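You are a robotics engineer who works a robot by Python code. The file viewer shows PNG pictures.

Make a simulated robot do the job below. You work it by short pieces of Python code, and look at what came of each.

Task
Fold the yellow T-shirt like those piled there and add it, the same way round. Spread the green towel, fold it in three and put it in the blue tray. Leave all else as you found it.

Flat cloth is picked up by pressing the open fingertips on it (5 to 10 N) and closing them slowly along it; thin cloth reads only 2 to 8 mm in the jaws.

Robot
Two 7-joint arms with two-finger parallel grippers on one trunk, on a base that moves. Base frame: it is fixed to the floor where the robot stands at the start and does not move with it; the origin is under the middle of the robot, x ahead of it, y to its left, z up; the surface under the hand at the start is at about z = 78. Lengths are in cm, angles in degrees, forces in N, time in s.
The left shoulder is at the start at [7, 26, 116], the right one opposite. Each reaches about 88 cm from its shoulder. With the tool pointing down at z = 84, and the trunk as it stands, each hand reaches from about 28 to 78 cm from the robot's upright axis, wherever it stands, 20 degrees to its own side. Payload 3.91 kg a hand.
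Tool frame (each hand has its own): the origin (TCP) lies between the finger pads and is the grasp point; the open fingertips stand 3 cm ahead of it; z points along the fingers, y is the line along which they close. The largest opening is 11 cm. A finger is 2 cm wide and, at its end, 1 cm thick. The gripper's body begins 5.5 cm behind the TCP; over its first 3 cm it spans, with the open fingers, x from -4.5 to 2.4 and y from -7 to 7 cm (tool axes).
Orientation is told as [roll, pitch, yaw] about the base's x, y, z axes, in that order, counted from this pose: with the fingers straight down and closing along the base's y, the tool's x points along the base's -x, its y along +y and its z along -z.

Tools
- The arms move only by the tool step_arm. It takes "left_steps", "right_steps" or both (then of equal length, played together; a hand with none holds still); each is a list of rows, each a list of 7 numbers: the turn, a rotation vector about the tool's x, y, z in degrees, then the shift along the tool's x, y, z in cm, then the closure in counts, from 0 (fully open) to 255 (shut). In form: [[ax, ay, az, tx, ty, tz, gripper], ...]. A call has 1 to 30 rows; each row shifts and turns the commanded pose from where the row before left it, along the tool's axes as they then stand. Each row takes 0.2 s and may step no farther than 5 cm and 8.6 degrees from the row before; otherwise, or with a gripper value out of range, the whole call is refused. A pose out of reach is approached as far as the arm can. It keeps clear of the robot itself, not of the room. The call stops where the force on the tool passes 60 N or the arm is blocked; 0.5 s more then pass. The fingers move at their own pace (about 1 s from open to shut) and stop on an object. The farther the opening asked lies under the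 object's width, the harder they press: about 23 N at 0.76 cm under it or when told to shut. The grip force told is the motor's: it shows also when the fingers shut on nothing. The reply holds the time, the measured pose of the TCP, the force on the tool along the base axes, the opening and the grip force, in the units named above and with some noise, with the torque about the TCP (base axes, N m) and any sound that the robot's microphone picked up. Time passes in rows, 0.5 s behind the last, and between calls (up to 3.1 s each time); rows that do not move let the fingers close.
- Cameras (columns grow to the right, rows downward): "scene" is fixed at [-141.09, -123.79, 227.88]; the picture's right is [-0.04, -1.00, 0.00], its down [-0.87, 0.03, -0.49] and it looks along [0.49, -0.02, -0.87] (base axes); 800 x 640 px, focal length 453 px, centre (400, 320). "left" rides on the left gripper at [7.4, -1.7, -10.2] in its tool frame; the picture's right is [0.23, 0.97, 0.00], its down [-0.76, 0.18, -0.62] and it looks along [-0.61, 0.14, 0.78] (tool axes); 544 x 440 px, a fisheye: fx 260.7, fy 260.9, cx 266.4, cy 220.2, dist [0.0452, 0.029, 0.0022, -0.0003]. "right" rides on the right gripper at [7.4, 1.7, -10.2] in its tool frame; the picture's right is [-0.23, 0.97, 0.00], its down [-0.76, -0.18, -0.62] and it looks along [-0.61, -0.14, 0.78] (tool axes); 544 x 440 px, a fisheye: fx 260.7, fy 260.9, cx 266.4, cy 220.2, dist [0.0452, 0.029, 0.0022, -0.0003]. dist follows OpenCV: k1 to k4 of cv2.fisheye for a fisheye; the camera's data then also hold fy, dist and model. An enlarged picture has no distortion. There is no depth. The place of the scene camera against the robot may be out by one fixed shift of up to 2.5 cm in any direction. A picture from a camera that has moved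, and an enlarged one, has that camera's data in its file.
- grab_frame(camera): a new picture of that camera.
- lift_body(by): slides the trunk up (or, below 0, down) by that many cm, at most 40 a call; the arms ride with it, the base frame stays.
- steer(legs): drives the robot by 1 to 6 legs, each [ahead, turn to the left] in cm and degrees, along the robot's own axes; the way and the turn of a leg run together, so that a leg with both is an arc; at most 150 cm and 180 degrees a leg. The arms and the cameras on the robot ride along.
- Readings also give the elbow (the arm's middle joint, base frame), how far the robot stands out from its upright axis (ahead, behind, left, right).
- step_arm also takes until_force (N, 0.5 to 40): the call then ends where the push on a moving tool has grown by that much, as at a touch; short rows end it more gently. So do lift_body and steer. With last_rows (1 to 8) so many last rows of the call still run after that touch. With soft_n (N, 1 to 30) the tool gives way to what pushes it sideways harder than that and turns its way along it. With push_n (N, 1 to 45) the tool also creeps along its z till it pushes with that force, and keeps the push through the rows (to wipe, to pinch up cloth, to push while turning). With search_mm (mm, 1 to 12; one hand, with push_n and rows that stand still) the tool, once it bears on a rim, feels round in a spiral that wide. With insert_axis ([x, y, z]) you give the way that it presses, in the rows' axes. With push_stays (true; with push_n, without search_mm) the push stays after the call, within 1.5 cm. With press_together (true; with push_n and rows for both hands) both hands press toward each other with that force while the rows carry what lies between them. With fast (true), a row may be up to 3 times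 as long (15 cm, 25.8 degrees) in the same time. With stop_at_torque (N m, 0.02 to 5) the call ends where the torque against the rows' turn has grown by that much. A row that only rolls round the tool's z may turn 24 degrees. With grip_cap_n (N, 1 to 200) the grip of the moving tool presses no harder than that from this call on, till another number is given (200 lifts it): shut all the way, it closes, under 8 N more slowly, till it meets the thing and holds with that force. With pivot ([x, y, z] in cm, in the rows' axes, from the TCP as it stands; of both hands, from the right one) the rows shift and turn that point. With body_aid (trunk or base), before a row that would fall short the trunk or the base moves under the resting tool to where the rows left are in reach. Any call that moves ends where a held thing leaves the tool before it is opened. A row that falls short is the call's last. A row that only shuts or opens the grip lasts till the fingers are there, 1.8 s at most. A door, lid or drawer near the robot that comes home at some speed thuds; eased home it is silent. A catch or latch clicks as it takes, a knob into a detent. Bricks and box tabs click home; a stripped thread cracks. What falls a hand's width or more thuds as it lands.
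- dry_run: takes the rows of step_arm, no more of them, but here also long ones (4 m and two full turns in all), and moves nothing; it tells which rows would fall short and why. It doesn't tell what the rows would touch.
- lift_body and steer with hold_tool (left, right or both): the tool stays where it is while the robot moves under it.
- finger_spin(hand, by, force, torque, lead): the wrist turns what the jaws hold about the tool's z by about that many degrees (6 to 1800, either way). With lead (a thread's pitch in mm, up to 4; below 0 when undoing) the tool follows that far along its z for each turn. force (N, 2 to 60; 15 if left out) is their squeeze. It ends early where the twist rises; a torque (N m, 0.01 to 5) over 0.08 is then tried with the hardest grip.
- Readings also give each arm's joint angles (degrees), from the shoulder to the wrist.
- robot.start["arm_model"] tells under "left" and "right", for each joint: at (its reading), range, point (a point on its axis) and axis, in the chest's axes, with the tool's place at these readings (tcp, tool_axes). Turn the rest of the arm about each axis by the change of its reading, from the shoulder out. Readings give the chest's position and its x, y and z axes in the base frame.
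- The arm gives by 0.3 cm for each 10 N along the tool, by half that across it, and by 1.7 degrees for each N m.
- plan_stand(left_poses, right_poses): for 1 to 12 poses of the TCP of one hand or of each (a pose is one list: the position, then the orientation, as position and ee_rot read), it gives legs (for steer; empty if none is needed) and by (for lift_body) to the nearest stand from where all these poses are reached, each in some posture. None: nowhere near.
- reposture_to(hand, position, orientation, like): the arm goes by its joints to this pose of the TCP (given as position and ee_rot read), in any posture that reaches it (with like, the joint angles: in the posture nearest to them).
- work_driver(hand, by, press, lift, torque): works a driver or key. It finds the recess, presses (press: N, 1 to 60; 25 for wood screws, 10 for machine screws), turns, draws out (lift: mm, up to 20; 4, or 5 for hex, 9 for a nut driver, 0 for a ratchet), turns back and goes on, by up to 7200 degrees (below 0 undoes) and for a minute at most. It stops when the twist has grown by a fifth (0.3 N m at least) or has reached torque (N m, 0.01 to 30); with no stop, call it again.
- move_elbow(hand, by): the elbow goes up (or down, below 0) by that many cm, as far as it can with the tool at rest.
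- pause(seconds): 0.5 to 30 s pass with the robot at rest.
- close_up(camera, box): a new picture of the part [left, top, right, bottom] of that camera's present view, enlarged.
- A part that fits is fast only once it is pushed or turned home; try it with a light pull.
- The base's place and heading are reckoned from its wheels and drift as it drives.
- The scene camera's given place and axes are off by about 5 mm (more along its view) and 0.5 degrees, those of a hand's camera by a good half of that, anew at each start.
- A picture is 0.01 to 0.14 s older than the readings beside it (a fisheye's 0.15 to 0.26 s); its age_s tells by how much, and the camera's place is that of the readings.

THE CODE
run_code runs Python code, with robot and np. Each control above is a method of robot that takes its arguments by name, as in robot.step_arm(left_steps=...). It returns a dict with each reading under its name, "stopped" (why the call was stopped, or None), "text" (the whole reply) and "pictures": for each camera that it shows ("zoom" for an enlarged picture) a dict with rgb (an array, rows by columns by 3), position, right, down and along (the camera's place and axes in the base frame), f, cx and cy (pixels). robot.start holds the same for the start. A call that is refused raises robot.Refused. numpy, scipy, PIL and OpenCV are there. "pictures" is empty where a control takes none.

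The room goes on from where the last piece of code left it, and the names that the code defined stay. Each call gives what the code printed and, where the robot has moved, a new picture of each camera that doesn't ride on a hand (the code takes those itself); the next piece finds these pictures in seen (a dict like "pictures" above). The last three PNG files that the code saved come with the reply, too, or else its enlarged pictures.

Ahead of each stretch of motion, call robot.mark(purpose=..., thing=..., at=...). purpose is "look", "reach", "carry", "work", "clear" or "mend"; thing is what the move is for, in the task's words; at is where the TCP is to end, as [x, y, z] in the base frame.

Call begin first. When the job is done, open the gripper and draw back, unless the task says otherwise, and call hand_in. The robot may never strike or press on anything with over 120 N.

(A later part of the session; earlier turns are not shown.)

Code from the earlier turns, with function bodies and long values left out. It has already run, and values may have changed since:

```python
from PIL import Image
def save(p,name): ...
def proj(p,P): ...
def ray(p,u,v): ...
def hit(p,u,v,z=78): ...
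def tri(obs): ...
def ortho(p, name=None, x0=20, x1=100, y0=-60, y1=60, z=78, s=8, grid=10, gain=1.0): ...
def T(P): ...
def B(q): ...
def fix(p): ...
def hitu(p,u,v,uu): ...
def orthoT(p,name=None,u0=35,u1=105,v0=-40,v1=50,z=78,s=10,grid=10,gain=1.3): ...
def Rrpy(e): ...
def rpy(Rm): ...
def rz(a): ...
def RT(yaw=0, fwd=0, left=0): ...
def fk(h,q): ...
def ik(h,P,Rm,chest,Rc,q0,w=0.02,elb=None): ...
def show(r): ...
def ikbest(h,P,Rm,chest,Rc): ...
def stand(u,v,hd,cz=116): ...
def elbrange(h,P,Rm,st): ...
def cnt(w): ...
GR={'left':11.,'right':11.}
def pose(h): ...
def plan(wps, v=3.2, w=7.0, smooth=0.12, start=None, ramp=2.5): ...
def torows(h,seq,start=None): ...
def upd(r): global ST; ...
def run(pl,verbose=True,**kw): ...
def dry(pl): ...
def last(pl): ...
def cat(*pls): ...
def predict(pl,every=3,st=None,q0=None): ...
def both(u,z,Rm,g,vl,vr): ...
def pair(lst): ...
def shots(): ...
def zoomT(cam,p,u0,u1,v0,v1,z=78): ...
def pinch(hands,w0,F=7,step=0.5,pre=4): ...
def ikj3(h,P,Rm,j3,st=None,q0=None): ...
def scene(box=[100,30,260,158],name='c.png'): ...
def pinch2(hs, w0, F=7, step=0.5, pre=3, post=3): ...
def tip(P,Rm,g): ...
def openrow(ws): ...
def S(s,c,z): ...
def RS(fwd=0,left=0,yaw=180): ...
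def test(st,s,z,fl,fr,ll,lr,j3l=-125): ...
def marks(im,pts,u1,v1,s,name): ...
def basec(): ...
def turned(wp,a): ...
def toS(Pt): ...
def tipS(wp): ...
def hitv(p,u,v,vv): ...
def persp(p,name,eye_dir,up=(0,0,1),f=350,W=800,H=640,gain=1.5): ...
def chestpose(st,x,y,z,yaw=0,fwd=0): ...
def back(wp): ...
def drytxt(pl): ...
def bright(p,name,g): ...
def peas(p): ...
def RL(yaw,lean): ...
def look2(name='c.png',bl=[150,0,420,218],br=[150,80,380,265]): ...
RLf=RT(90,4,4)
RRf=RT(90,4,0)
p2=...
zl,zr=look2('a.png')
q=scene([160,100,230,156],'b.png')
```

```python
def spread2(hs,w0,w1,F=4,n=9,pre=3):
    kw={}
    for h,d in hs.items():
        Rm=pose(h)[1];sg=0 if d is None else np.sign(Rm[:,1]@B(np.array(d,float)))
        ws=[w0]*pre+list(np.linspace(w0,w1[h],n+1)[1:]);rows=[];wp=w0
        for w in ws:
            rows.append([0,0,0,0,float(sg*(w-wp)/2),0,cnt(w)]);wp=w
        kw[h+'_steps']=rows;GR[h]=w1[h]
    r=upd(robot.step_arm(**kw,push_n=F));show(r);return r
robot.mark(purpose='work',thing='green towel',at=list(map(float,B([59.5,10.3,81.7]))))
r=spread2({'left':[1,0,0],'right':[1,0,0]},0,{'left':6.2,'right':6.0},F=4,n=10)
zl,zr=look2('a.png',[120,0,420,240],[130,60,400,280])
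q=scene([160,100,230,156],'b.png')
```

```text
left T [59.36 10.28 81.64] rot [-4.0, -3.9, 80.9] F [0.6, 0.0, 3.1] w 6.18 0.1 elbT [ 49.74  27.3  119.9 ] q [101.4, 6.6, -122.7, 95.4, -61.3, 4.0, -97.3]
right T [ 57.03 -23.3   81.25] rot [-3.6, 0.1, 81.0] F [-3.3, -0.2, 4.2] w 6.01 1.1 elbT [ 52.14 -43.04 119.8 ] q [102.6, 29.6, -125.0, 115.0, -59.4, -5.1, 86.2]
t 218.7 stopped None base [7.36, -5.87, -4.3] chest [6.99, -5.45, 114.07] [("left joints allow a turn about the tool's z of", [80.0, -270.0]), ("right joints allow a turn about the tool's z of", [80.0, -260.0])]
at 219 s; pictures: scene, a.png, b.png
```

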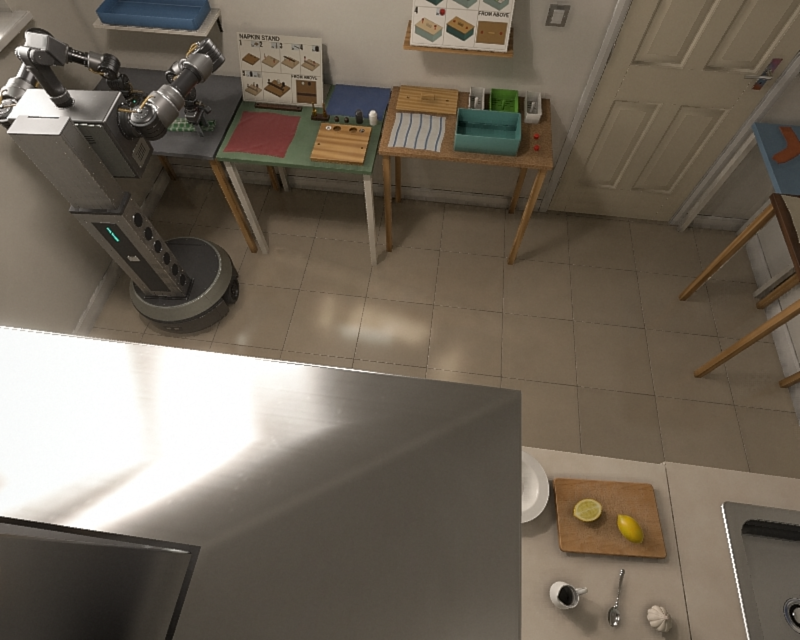

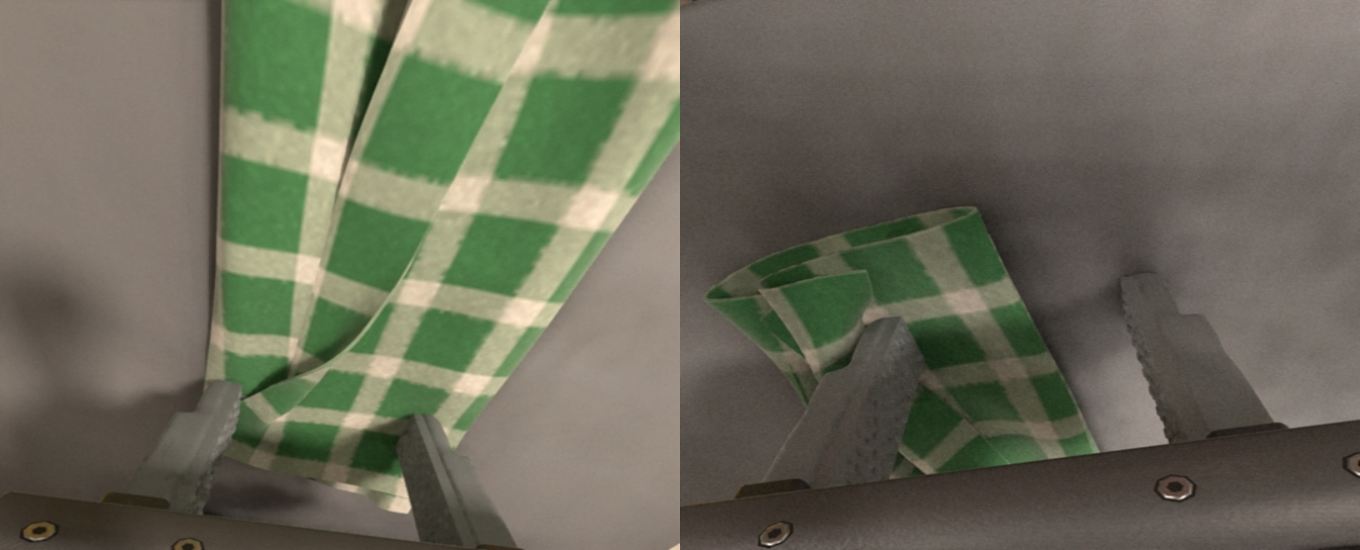

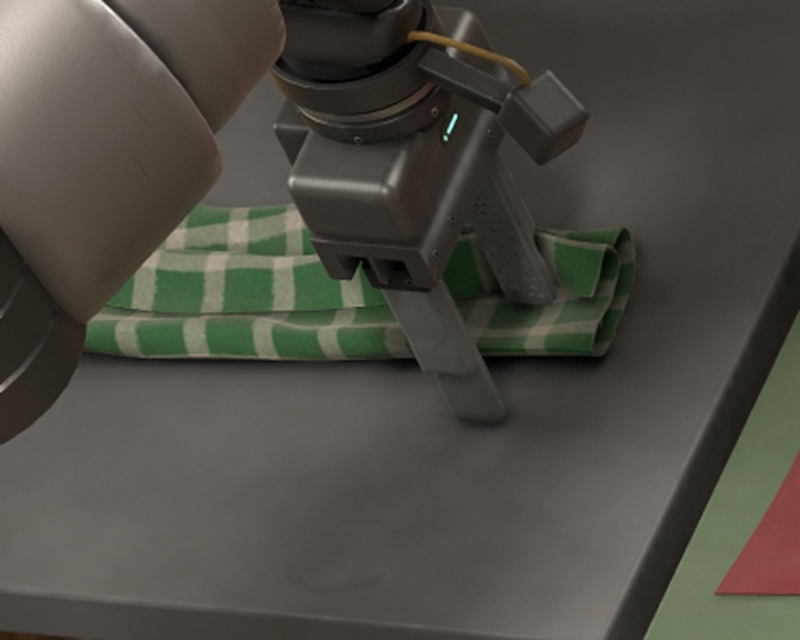

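```python
l,r_=shots()
a=orthoT(l,None,50,70,-8,18,79.3,s=25,grid=2)
b=orthoT(q,None,50,70,-30,-4,79.3,s=25,grid=2)
Image.fromarray(np.hstack([a,b])).save('a.png')
bright(l,'b.png',1.3)
orthoT(r_,'c.png',50,70,-30,-8,79.3,s=25,grid=2,gain=1.8);
```

```text
at 219 s; pictures: a.png, b.png, c.png
```

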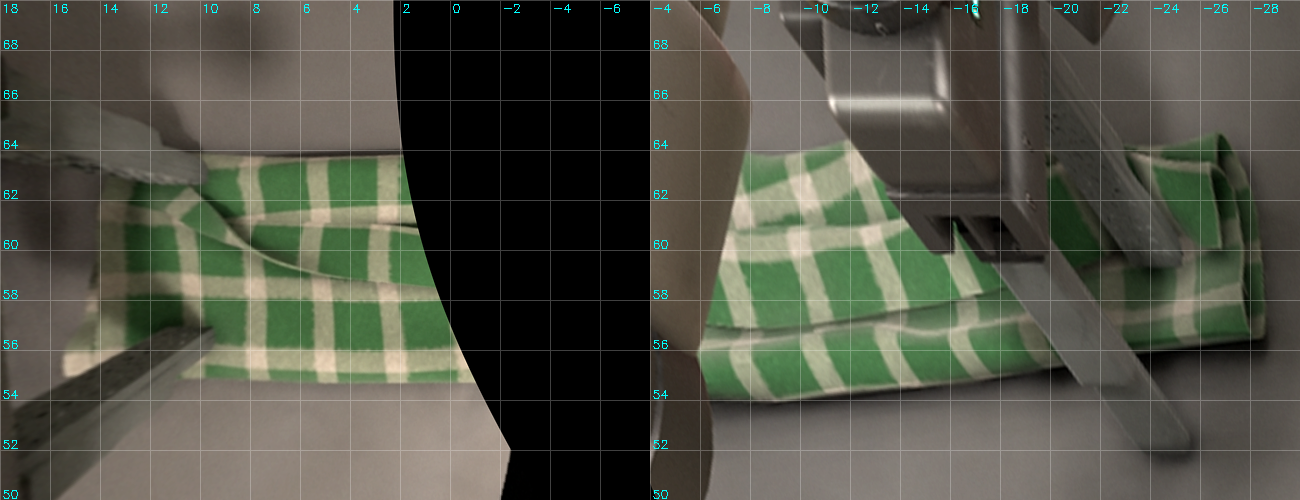

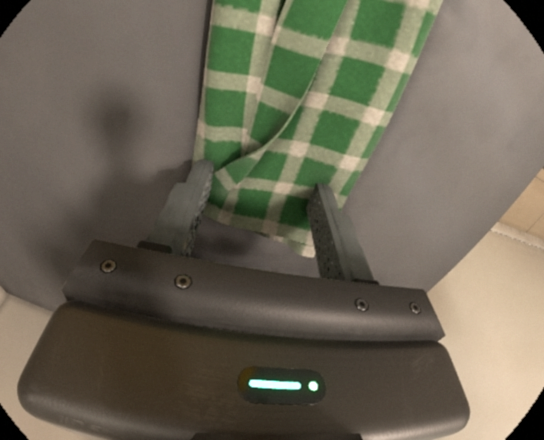

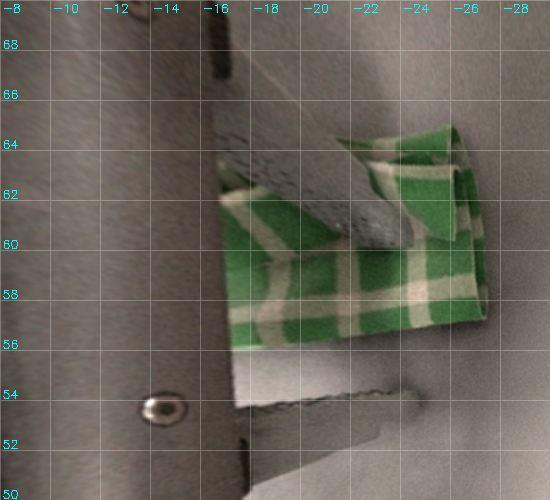

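```python
Rp=RT(90,-10,4)
pa=plan({'left':[tip([59.8,11.8,80.0],RT(90,2,4),5.4),tip([60.3,13.0,80.2],RT(90,-6,4),0.0)]},v=1.0,w=5,ramp=1.5)
pb=plan({'left':[tip([60.4,11.5,79.35],Rp,0),tip([60.5,6,79.45],Rp,0),tip([60.2,0.5,79.55],RT(90,-10,2),0),tip([59.7,-4.5,79.65],RT(90,-10,0),0)]},v=1.2,w=5,ramp=2,start=last(pa))
p3=cat(pa,pb);print(len(pa['left']),len(p3['left']));dry(p3);predict(p3,4)
```

```text
6 22
22 rows: every row is in reach
l 0 [59.5 10.6 82. ] [ 102.    7. -123.   95.  -61.    5.  -98.] err 0.0 elb [ 50.  28. 120.] wr [ 58.   9. 101.]
l 4 [60.4 12.5 83.1] [ 103.    7. -124.   87.  -63.   17. -106.] err 0.0 elb [ 49.  28. 121.] wr [ 62.  11. 102.]
l 8 [60.9 10.1 82.3] [ 100.    1. -125.   77.  -65.   26. -110.] err 0.0 elb [ 50.  24. 119.] wr [ 64.   9. 101.]
l 12 [61.   5.4 82.4] [ 100.   -5. -124.   72.  -66.   28. -109.] err 0.0 elb [ 50.  20. 119.] wr [ 64.   4. 101.]
l 16 [60.7  0.7 82.5] [  99.  -10. -123.   68.  -66.   30. -107.] err 0.0 elb [ 50.  16. 118.] wr [ 64.   0. 101.]
l 20 [60.3 -3.9 82.6] [  98.  -15. -122.   63.  -65.   31. -106.] err 0.0 elb [ 49.  13. 117.] wr [ 64.  -4. 101.]
l 21 [60.2 -4.5 82.6] [  98.  -16. -122.   62.  -65.   32. -105.] err 0.0 elb [ 49.  13. 117.] wr [ 64.  -5. 101.]
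at 219 s; pictures: scene
```

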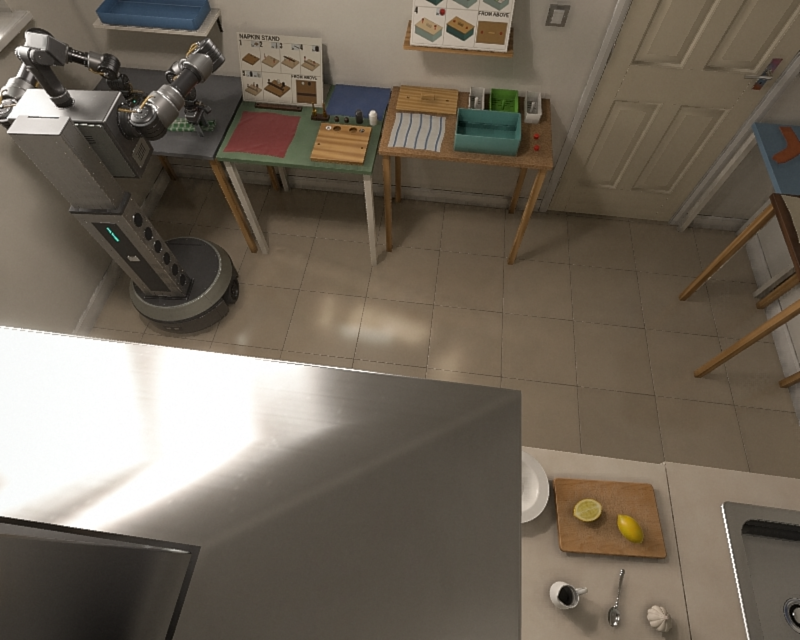

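```python
robot.mark(purpose='work',thing='green towel',at=list(map(float,pb['left'][-1][0])))
r=run(pa)
l,r_=shots()
bright(l,'a.png',1.3)
orthoT(l,'b.png',50,70,-4,18,79.0,s=30,grid=2);
```

```text
left T [60.66 12.77 83.01] rot [5.8, -4.1, 80.2] F [0.6, 0.1, 0.2] w 0.0 17.8 elbT [ 49.63  27.38 120.4 ] q [102.2, 6.7, -124.3, 85.3, -64.1, 19.0, -107.9]
right T [ 57.08 -23.29  81.25] rot [-3.6, 0.1, 81.0] F [-2.5, 0.0, 3.4] w 6.0 0.9 elbT [ 52.14 -43.04 119.8 ] q [102.7, 29.6, -125.0, 114.9, -59.4, -5.0, 86.2]
t 220.2 stopped None base [7.36, -5.87, -4.3] chest [7.05, -5.46, 114.06] [("left joints allow a turn about the tool's z of", [70.0, -280.0])]
at 220 s; pictures: scene, a.png, b.png
```

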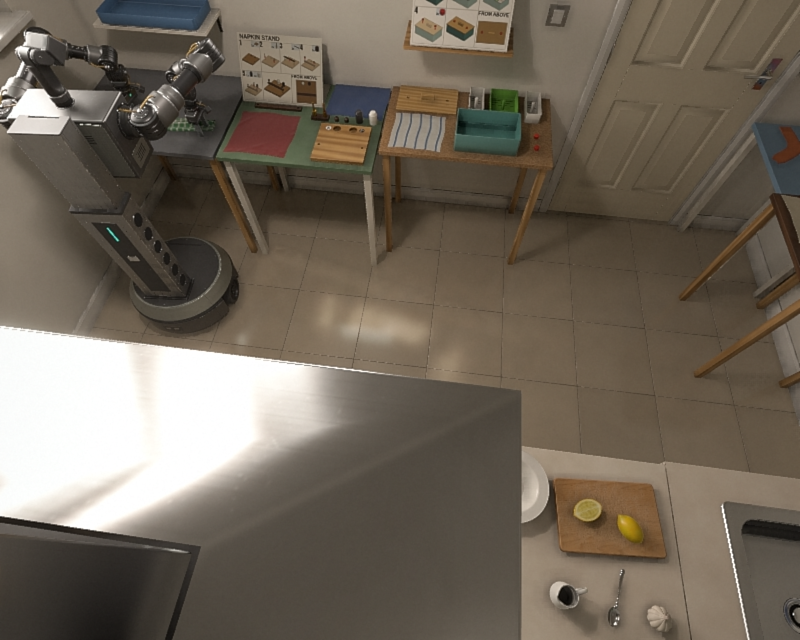

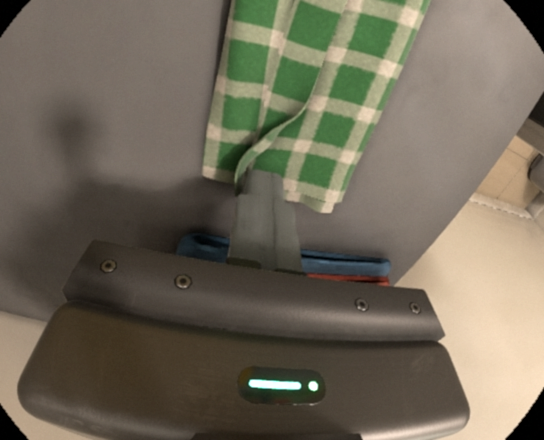

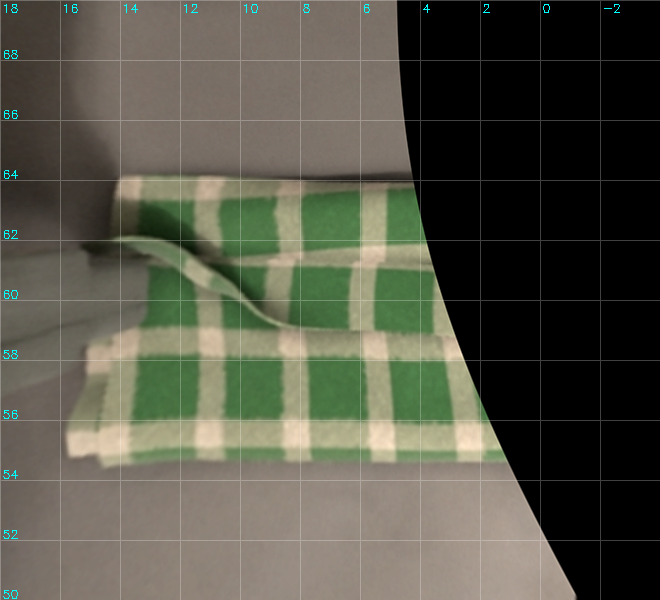

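```python
pb=plan({'left':[tip([60.4,12.4,79.15],Rp,0),tip([60.5,8,79.2],Rp,0),tip([60.4,3.5,79.3],RT(90,-10,3),0)]},v=1.0,w=5,ramp=2)
r=run(pb)
l,r_=shots()
bright(l,'a.png',1.3)
orthoT(l,'b.png',50,70,-10,14,79.0,s=30,grid=2);
```

```text
left T [60.88  3.4  82.25] rot [10.2, -3.1, 80.5] F [0.7, 0.0, 0.4] w 0.0 18.3 elbT [ 50.1   18.34 118.1 ] q [98.8, -6.9, -123.4, 70.0, -66.3, 28.4, -108.0]
right T [ 57.08 -23.29  81.26] rot [-3.6, 0.1, 80.9] F [-2.5, -0.4, 3.7] w 6.0 0.8 elbT [ 52.14 -43.04 119.8 ] q [102.6, 29.6, -125.0, 114.9, -59.4, -5.1, 86.2]
t 222.8 stopped None base [7.36, -5.87, -4.3] chest [7.04, -5.45, 114.06] [("left joints allow a turn about the tool's z of", [80.0, -290.0])]
at 223 s; pictures: scene, a.png, b.png
```

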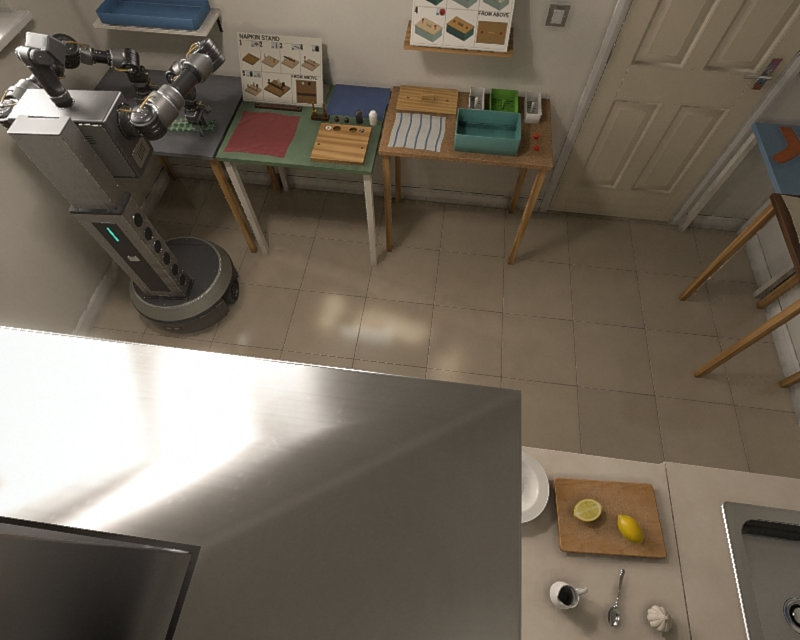

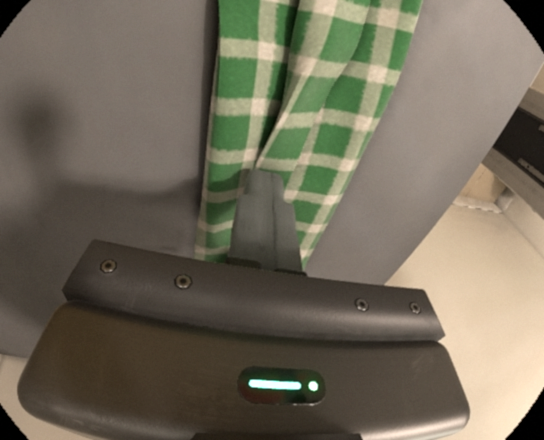

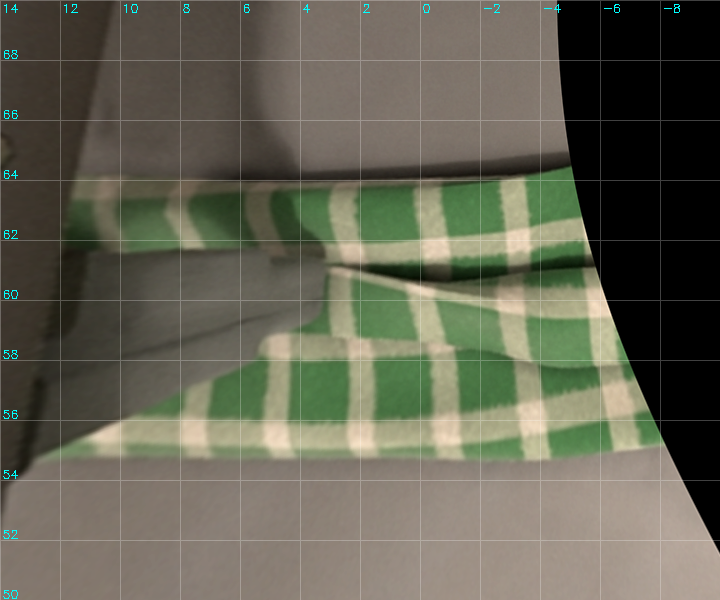

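```python
zl=robot.close_up(camera='left',box=[160,0,430,270])['pictures']['zoom'];bright(zl,'a.png',1.4)
q=scene([160,100,230,156],'b.png')
zr=robot.close_up(camera='right',box=[120,100,320,300])['pictures']['zoom'];bright(zr,'c.png',1.8)
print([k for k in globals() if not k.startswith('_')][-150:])
```

```text
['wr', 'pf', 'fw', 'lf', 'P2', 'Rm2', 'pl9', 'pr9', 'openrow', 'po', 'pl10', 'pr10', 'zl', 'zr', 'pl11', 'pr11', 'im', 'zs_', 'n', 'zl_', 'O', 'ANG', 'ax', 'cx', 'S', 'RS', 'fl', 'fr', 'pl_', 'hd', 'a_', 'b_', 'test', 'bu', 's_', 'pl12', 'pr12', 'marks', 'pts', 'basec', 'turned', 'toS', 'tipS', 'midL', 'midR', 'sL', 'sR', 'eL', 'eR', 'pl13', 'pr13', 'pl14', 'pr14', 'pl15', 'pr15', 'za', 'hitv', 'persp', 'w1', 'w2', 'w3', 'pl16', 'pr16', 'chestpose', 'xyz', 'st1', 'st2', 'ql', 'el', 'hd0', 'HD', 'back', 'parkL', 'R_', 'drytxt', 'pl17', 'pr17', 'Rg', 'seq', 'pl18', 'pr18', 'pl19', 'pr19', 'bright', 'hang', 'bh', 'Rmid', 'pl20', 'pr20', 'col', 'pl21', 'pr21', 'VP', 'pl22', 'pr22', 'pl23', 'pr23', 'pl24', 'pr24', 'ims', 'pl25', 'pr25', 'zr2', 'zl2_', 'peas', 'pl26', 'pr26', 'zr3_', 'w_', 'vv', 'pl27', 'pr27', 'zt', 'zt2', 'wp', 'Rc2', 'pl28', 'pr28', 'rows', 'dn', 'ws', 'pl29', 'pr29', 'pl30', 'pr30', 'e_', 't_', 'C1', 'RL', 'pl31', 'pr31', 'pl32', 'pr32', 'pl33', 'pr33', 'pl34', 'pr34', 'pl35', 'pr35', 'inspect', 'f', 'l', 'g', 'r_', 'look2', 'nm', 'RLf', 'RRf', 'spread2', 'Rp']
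at 223 s; pictures: a.png, b.png, c.png
```

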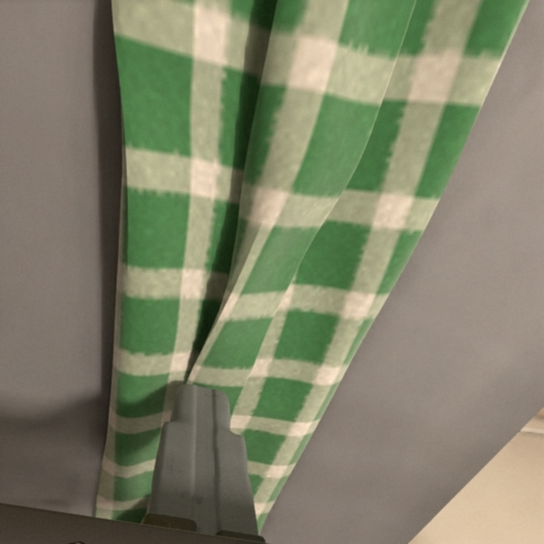

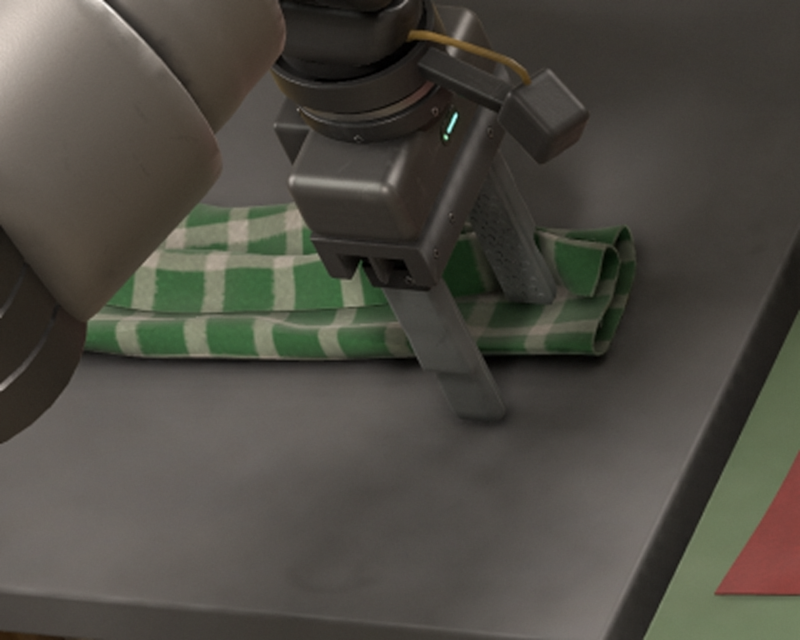

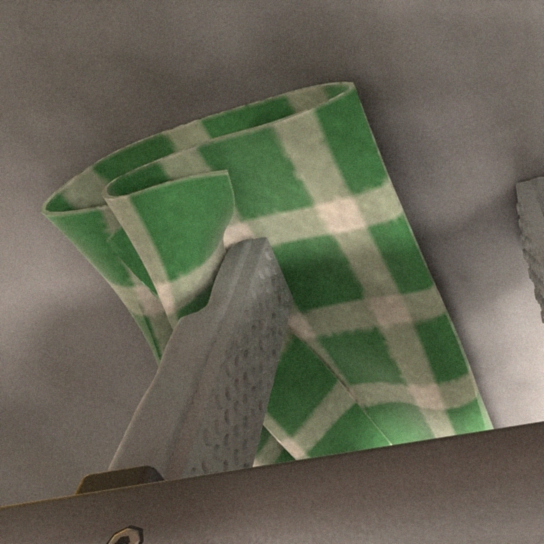

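```python
robot.mark(purpose='mend',thing='green towel',at=list(map(float,B([59.8,12.3,84.8]))))
p4=plan({'left':[tip([60.4,3.6,81.8],RT(90,-8,3),0),tip([60.0,8.5,82.6],RT(90,0,4),1.2),tip([59.8,12.3,82.2],RT(90,6,3),2.2)],
         'right':[tip([57.3,-23.3,80.6],RT(90,4),6.0),tip([59.3,-24.2,81.8],RT(90,8),4.0),tip([61.0,-24.8,81.6],RT(90,12),2.2)]},v=1.8,w=5,ramp=2)
print(len(p4['left']));r=run(p4)
l,r_=shots()
zl,zr=look2('a.png',[150,40,400,240],[140,70,390,270])
q=scene([160,100,230,156],'b.png')
a=orthoT(l,None,50,70,0,18,79.0,s=30,grid=2);b=orthoT(r_,None,50,70,-32,-14,79.2,s=30,grid=2,gain=1.8)
Image.fromarray(np.hstack([a,b])).save('c.png')
```

```text
8
left T [59.57 12.12 85.18] rot [-6.3, -3.0, 80.9] F [0.2, 0.0, 0.3] w 2.23 0.1 elbT [ 48.76  30.18 122.4 ] q [105.1, 11.2, -120.2, 100.6, -62.9, 3.1, -97.2]
right T [ 60.44 -24.9   84.45] rot [-12.2, 0.0, 80.7] F [0.2, 0.0, 0.0] w 2.24 0.1 elbT [ 50.95 -45.06 121.7 ] q [106.3, 32.8, -124.1, 116.3, -60.5, -10.5, 84.7]
t 224.9 stopped None base [7.36, -5.87, -4.3] chest [7.09, -5.48, 114.06] [("left joints allow a turn about the tool's z of", [80.0, -270.0]), ("right joints allow a turn about the tool's z of", [90.0, -260.0])]
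at 225 s; pictures: scene, a.png, b.png, c.png
```

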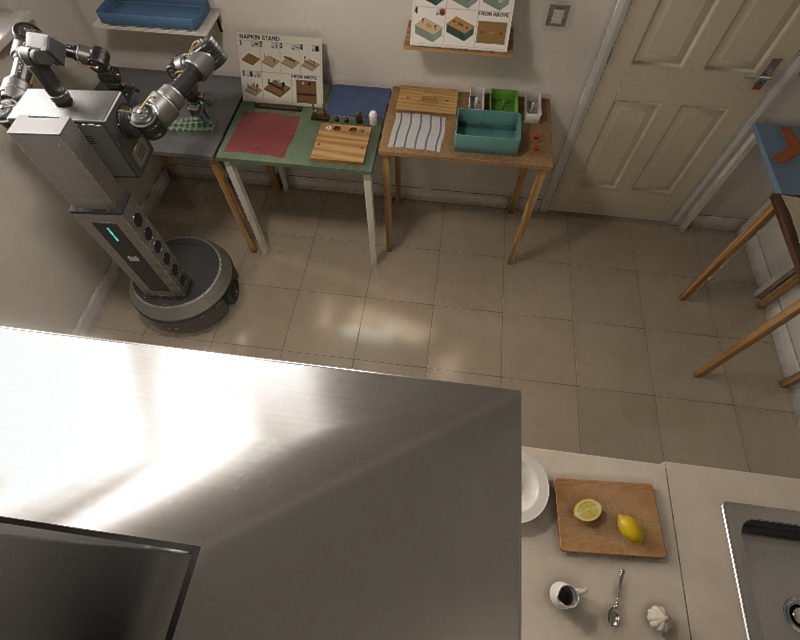

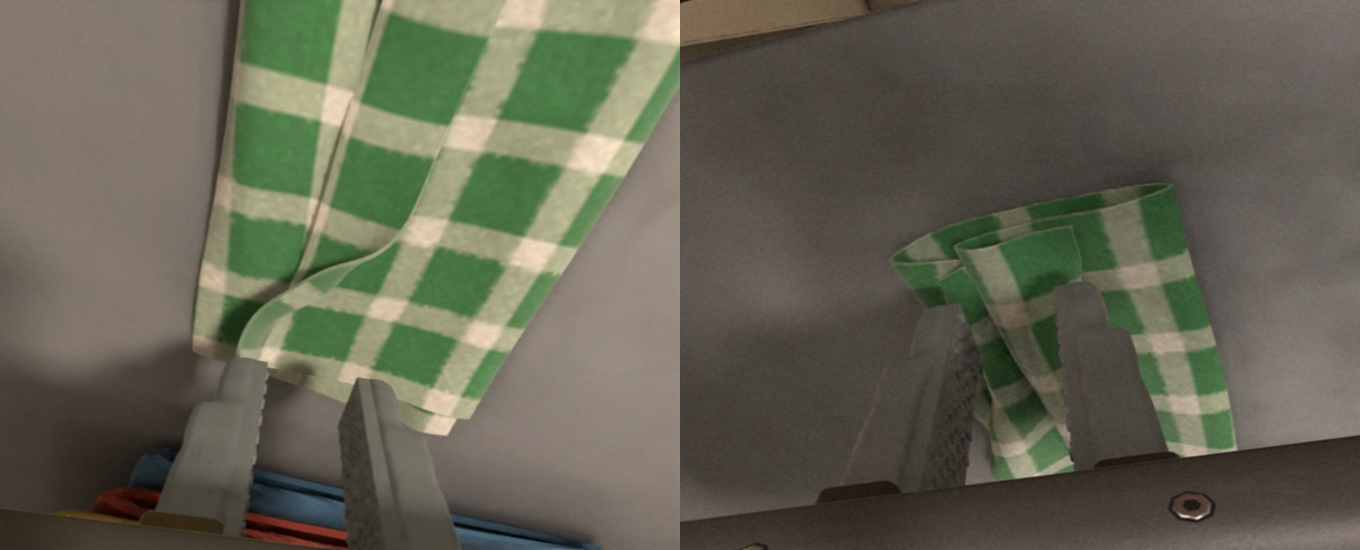

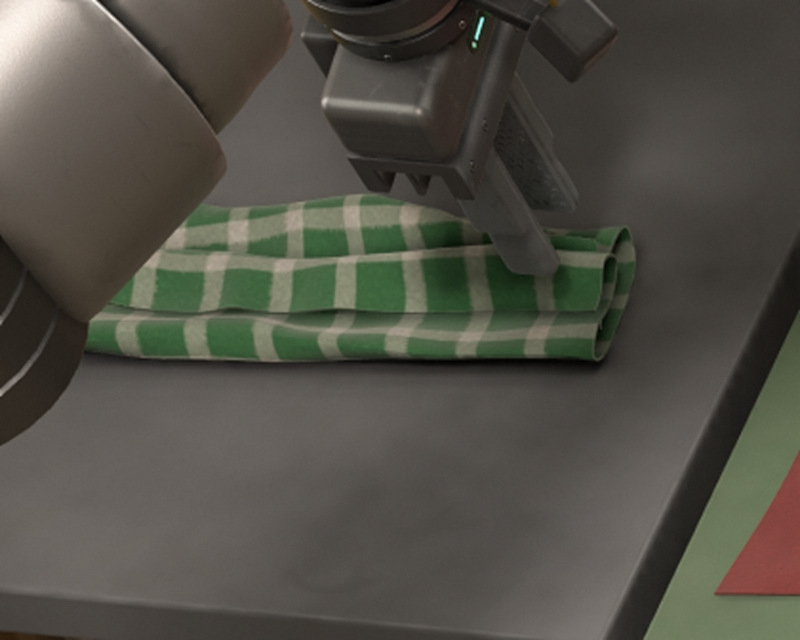

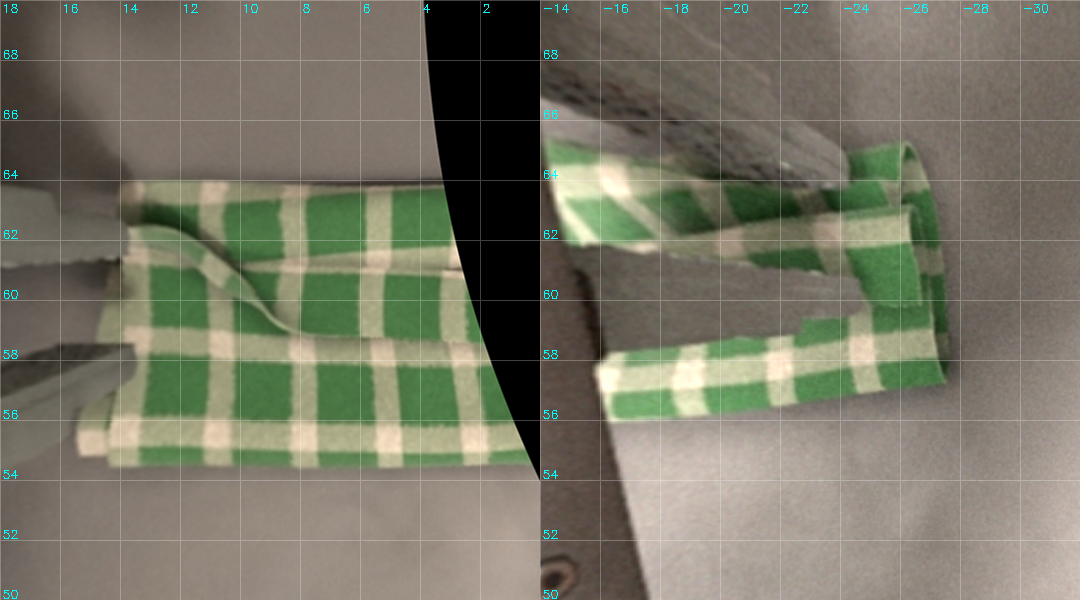

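```python
p5=plan({'left':[tip([61.7,12.7,82.2],RT(90,0,3),3.2),tip([61.7,12.8,79.9],RT(90,-3,2),3.2)],
         'right':[tip([60.7,-25.1,80.8],RT(90,12),2.4),tip([60.7,-25.2,79.1],RT(90,12),2.4)]},v=1.2,w=5,ramp=2)
robot.mark(purpose='mend',thing='green towel',at=list(map(float,p5['left'][-1][0])))
print(len(p5['left']));r=run(p5)
zl,zr=look2('a.png',[170,60,370,260],[150,80,350,280])
q=scene([180,105,225,141],'b.png')
```

```text
5
left T [61.87 12.68 82.86] rot [3.1, -1.7, 80.5] F [0.1, 0.1, 0.4] w 3.19 0.1 elbT [ 49.53  28.58 119.9 ] q [101.3, 8.6, -122.5, 85.2, -62.9, 15.9, -108.8]
right T [ 60.07 -25.18  82.02] rot [-12.2, 0.0, 80.6] F [0.7, 0.0, 0.1] w 2.24 0.1 elbT [ 51.23 -44.91 120.2 ] q [103.7, 32.6, -125.9, 115.7, -58.2, -13.4, 83.9]
t 226.4 stopped None base [7.36, -5.87, -4.3] chest [7.1, -5.47, 114.05] [("left joints allow a turn about the tool's z of", [70.0, -290.0]), ("right joints allow a turn about the tool's z of", [90.0, -260.0])]
at 226 s; pictures: scene, a.png, b.png
```

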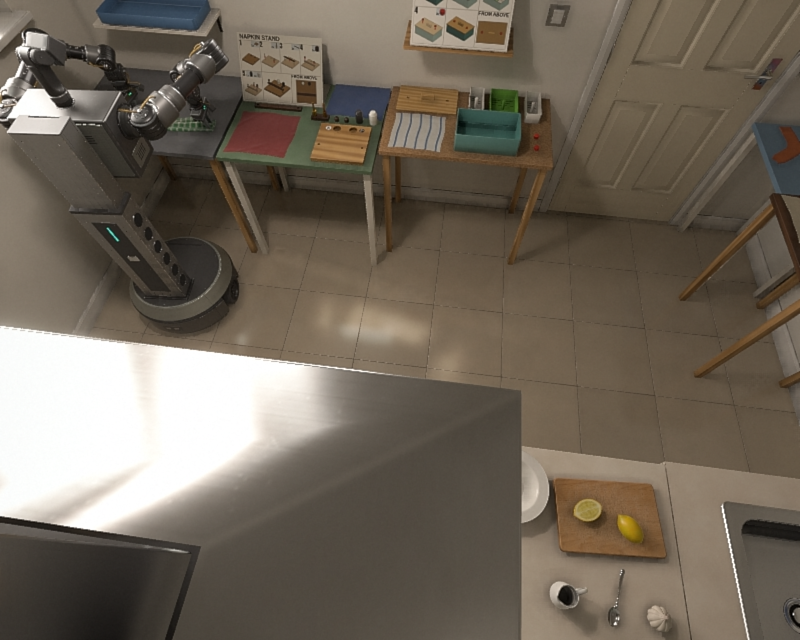

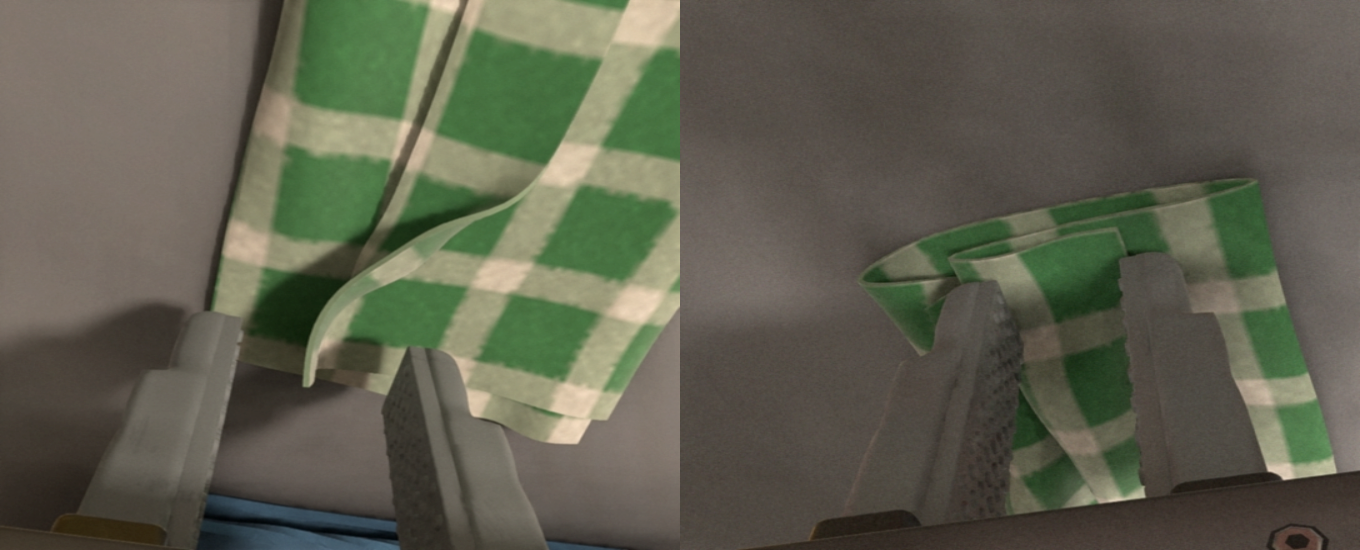

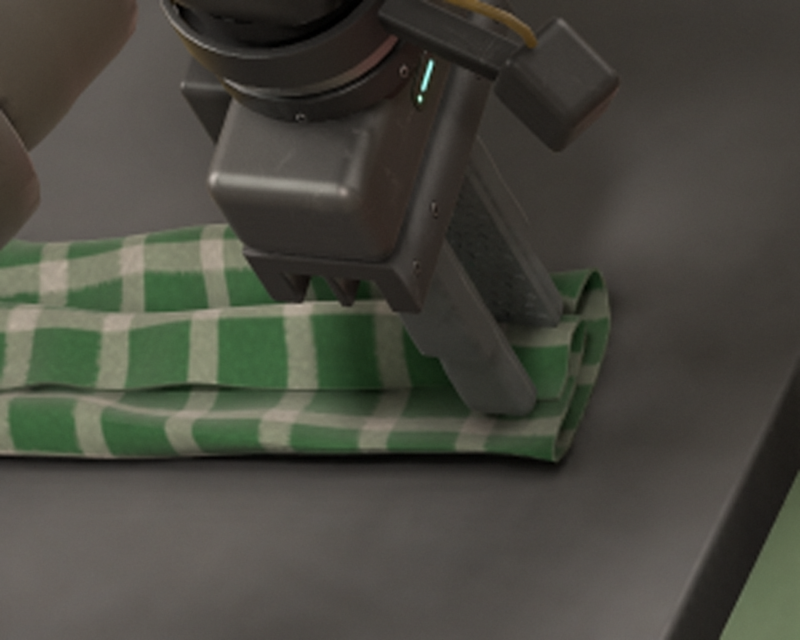

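```python
def cz(x,y,right=False): return ((x-680*right)*544/680,y*544/550)
for nm,(x,y) in dict(corner=(308,385),mid=(335,295),e2=(400,252)).items():
    print(nm,[np.round(T(hit(zl,*cz(x,y),z)),1).tolist() for z in (80,80.7,81.4)])
for nm,(x,y) in dict(hemc=(1118,230),heme=(1125,254),fing=(1121,260),loop=(952,260),far=(860,280)).items():
    print(nm,[np.round(T(hit(zr,*cz(x,y,True),z)),2).tolist() for z in (78.6,78.9,79.3)])
P,Rm=pose('right');print([np.round(T(P+3*Rm[:,2]+s*1.12*Rm[:,1]+Rm[:,0]),2) for s in (-1,1)])
P,Rm=pose('left');print([np.round(T(P+3*Rm[:,2]+s*1.6*Rm[:,1]+Rm[:,0]),2) for s in (-1,1)])
print([np.round(proj(zl,(P+3*Rm[:,2]+s*1.6*Rm[:,1]+Rm[:,0])[None])[0]*[680/544,550/544]) for s in (-1,1)])
P,Rm=pose('right');print([np.round(proj(zr,(P+3*Rm[:,2]+s*1.12*Rm[:,1]+Rm[:,0])[None])[0]*[680/544,550/544]+[680,0]) for s in (-1,1)])
```

```text
corner [[61.8, 13.8, 80.0], [62.0, 13.3, 80.7], [62.1, 12.8, 81.4]]
mid [[61.9, 11.2, 80.0], [62.0, 10.9, 80.7], [62.1, 10.5, 81.4]]
e2 [[61.0, 10.0, 80.0], [61.2, 9.7, 80.7], [61.3, 9.5, 81.4]]
hemc [[59.66, -26.53, 78.6], [59.58, -26.67, 78.9], [59.48, -26.85, 79.3]]
heme [[59.65, -25.91, 78.6], [59.57, -26.07, 78.9], [59.46, -26.27, 79.3]]
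fing [[59.76, -25.77, 78.6], [59.68, -25.93, 78.9], [59.57, -26.13, 79.3]]
loop [[63.19, -26.18, 78.6], [63.03, -26.33, 78.9], [62.81, -26.52, 79.3]]
far [[65.47, -25.86, 78.6], [65.26, -26.02, 78.9], [64.97, -26.22, 79.3]]
[array([ 61.8 , -26.19,  79.32]), array([ 59.61, -26.18,  78.85])]
[array([63.31, 11.76, 79.75]), array([60.11, 11.77, 79.92])]
[array([254., 299.]), array([417., 328.])]
[array([1006.,  269.]), array([1122.,  249.])]
at 226 s; pictures: none, as the robot has not moved
```

```python
Rl=RT(90,-3,2);Rr_=RT(90,12)
p6=plan({'left':[tip([61.8,12.2,79.6],Rl,2.6),tip([61.8,12.2,79.6],Rl,0)],
         'right':[tip([60.4,-25.2,79.0],Rr_,2.24),tip([60.4,-25.2,78.75],Rr_,2.24)]},v=0.5,w=5,ramp=1.2)
r=run(p6)
r=pinch2({'right':[-1,0,0]},2.24,F=3,step=0.4,pre=2)
zl,zr=look2('a.png',[170,60,370,260],[150,80,350,280])
q=scene([180,105,225,141],'b.png')
```

```text
left T [61.97 12.14 82.59] rot [3.1, -1.9, 80.5] F [0.3, 0.1, 0.4] w 0.19 22.3 elbT [ 49.73  28.   119.6 ] q [100.9, 7.7, -122.5, 84.3, -62.9, 16.0, -108.7]
right T [ 59.77 -25.19  81.72] rot [-12.2, 0.0, 80.7] F [0.4, 0.0, 1.0] w 2.24 0.1 elbT [ 51.25 -45.01 120.  ] q [103.3, 32.7, -126.0, 116.1, -58.2, -14.1, 84.2]
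t 227.4 stopped None base [7.36, -5.87, -4.3] chest [7.09, -5.49, 114.05] [("left joints allow a turn about the tool's z of", [70.0, -290.0]), ("right joints allow a turn about the tool's z of", [90.0, -260.0])]
left T [61.9  12.18 82.63] rot [3.0, -1.9, 80.5] F [0.1, 0.0, 0.0] w 0.19 22.8 elbT [ 49.73  28.   119.6 ] q [100.9, 7.7, -122.5, 84.3, -62.9, 16.0, -108.7]
right T [ 58.75 -25.1   81.95] rot [-12.3, 0.2, 80.6] F [-1.5, 0.4, 11.0] w 0.22 23.2 elbT [ 51.25 -45.01 120.1 ] q [103.5, 32.7, -125.8, 118.2, -59.0, -15.0, 86.0]
t 230.1 stopped None base [7.36, -5.87, -4.3] chest [6.99, -5.4, 114.07] [('left_mean force', [0.25, -0.01, 0.3]), ('right_mean force', [0.83, 0.0, 9.04]), ("right joints allow a turn about the tool's z of", [90.0, -260.0])]
at 230 s; pictures: scene, a.png, b.png
```

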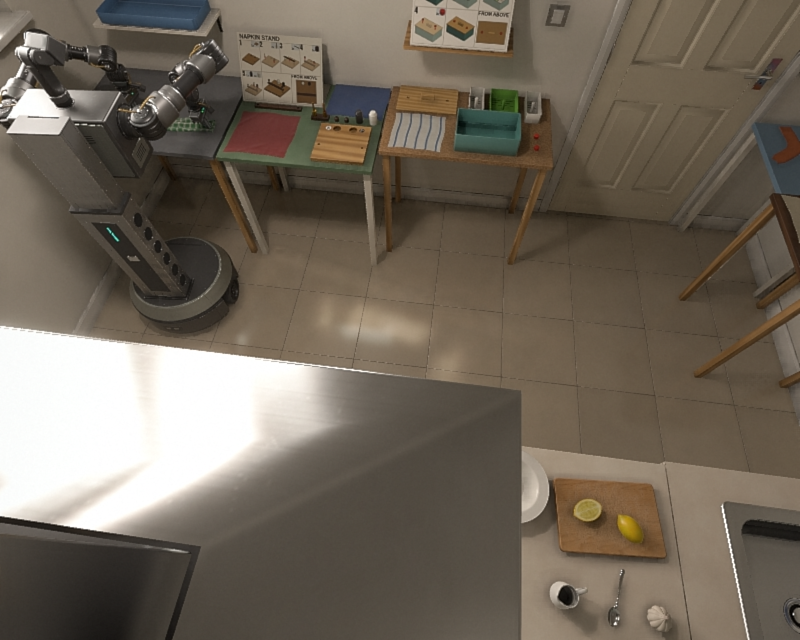

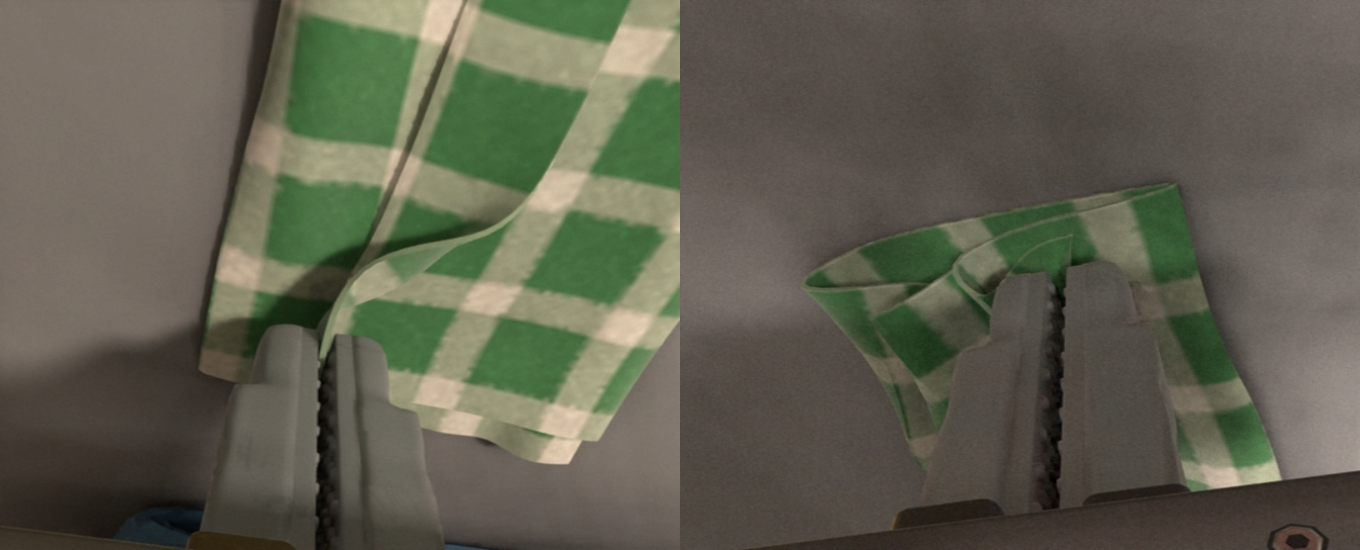

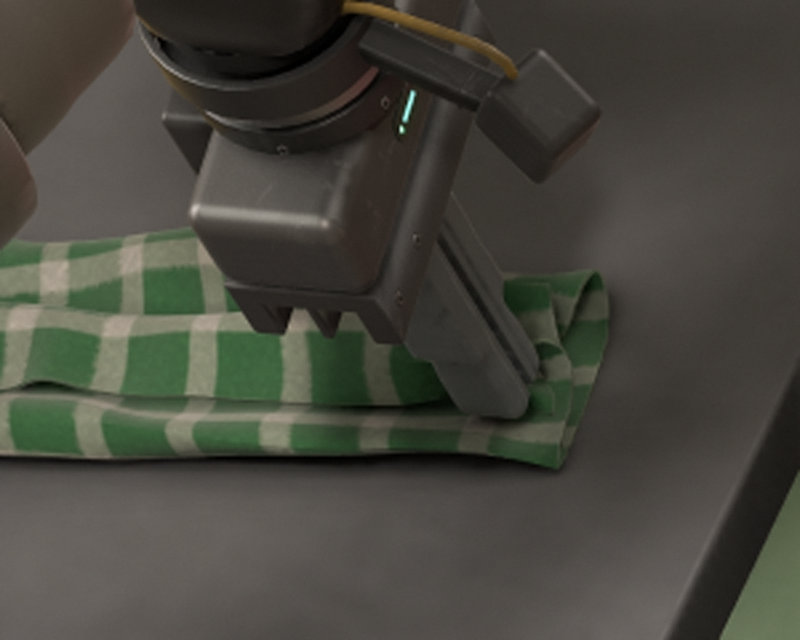

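```python
p7=plan({'left':[tip([61.2,12.3,81.2],RT(90,-8,2),0),tip([60.6,12.4,82.4],RT(90,-15,2),0)],
         'right':[tip([59.9,-25.2,81.0],RT(90,4),0),tip([61.8,-25.3,82.6],RT(90,-10),0)]},v=1.0,w=5,ramp=2)
robot.mark(purpose='mend',thing='green towel',at=list(map(float,p7['left'][-1][0])))
r=run(p7)
zl,zr=look2('a.png',[150,0,420,270],[150,80,350,280])
q=scene([160,100,230,156],'b.png')
```

```text
left T [61.51 12.18 85.24] rot [15.1, -2.2, 80.1] F [0.6, 0.0, 0.2] w 0.19 22.5 elbT [ 49.95  24.81 120.4 ] q [102.3, 2.8, -125.2, 72.9, -69.4, 34.2, -117.7]
right T [ 62.52 -25.35  85.08] rot [10.3, -0.2, 80.7] F [0.3, 0.0, 0.1] w 0.21 22.6 elbT [ 52.31 -41.59 121.5 ] q [105.1, 27.2, -124.8, 92.7, -65.5, 21.8, 68.2]
t 231.9 stopped None base [7.36, -5.87, -4.3] chest [7.11, -5.47, 114.06] [("left joints allow a turn about the tool's z of", [70.0, -290.0]), ("right joints allow a turn about the tool's z of", [110.0, -240.0])]
at 232 s; pictures: scene, a.png, b.png
```

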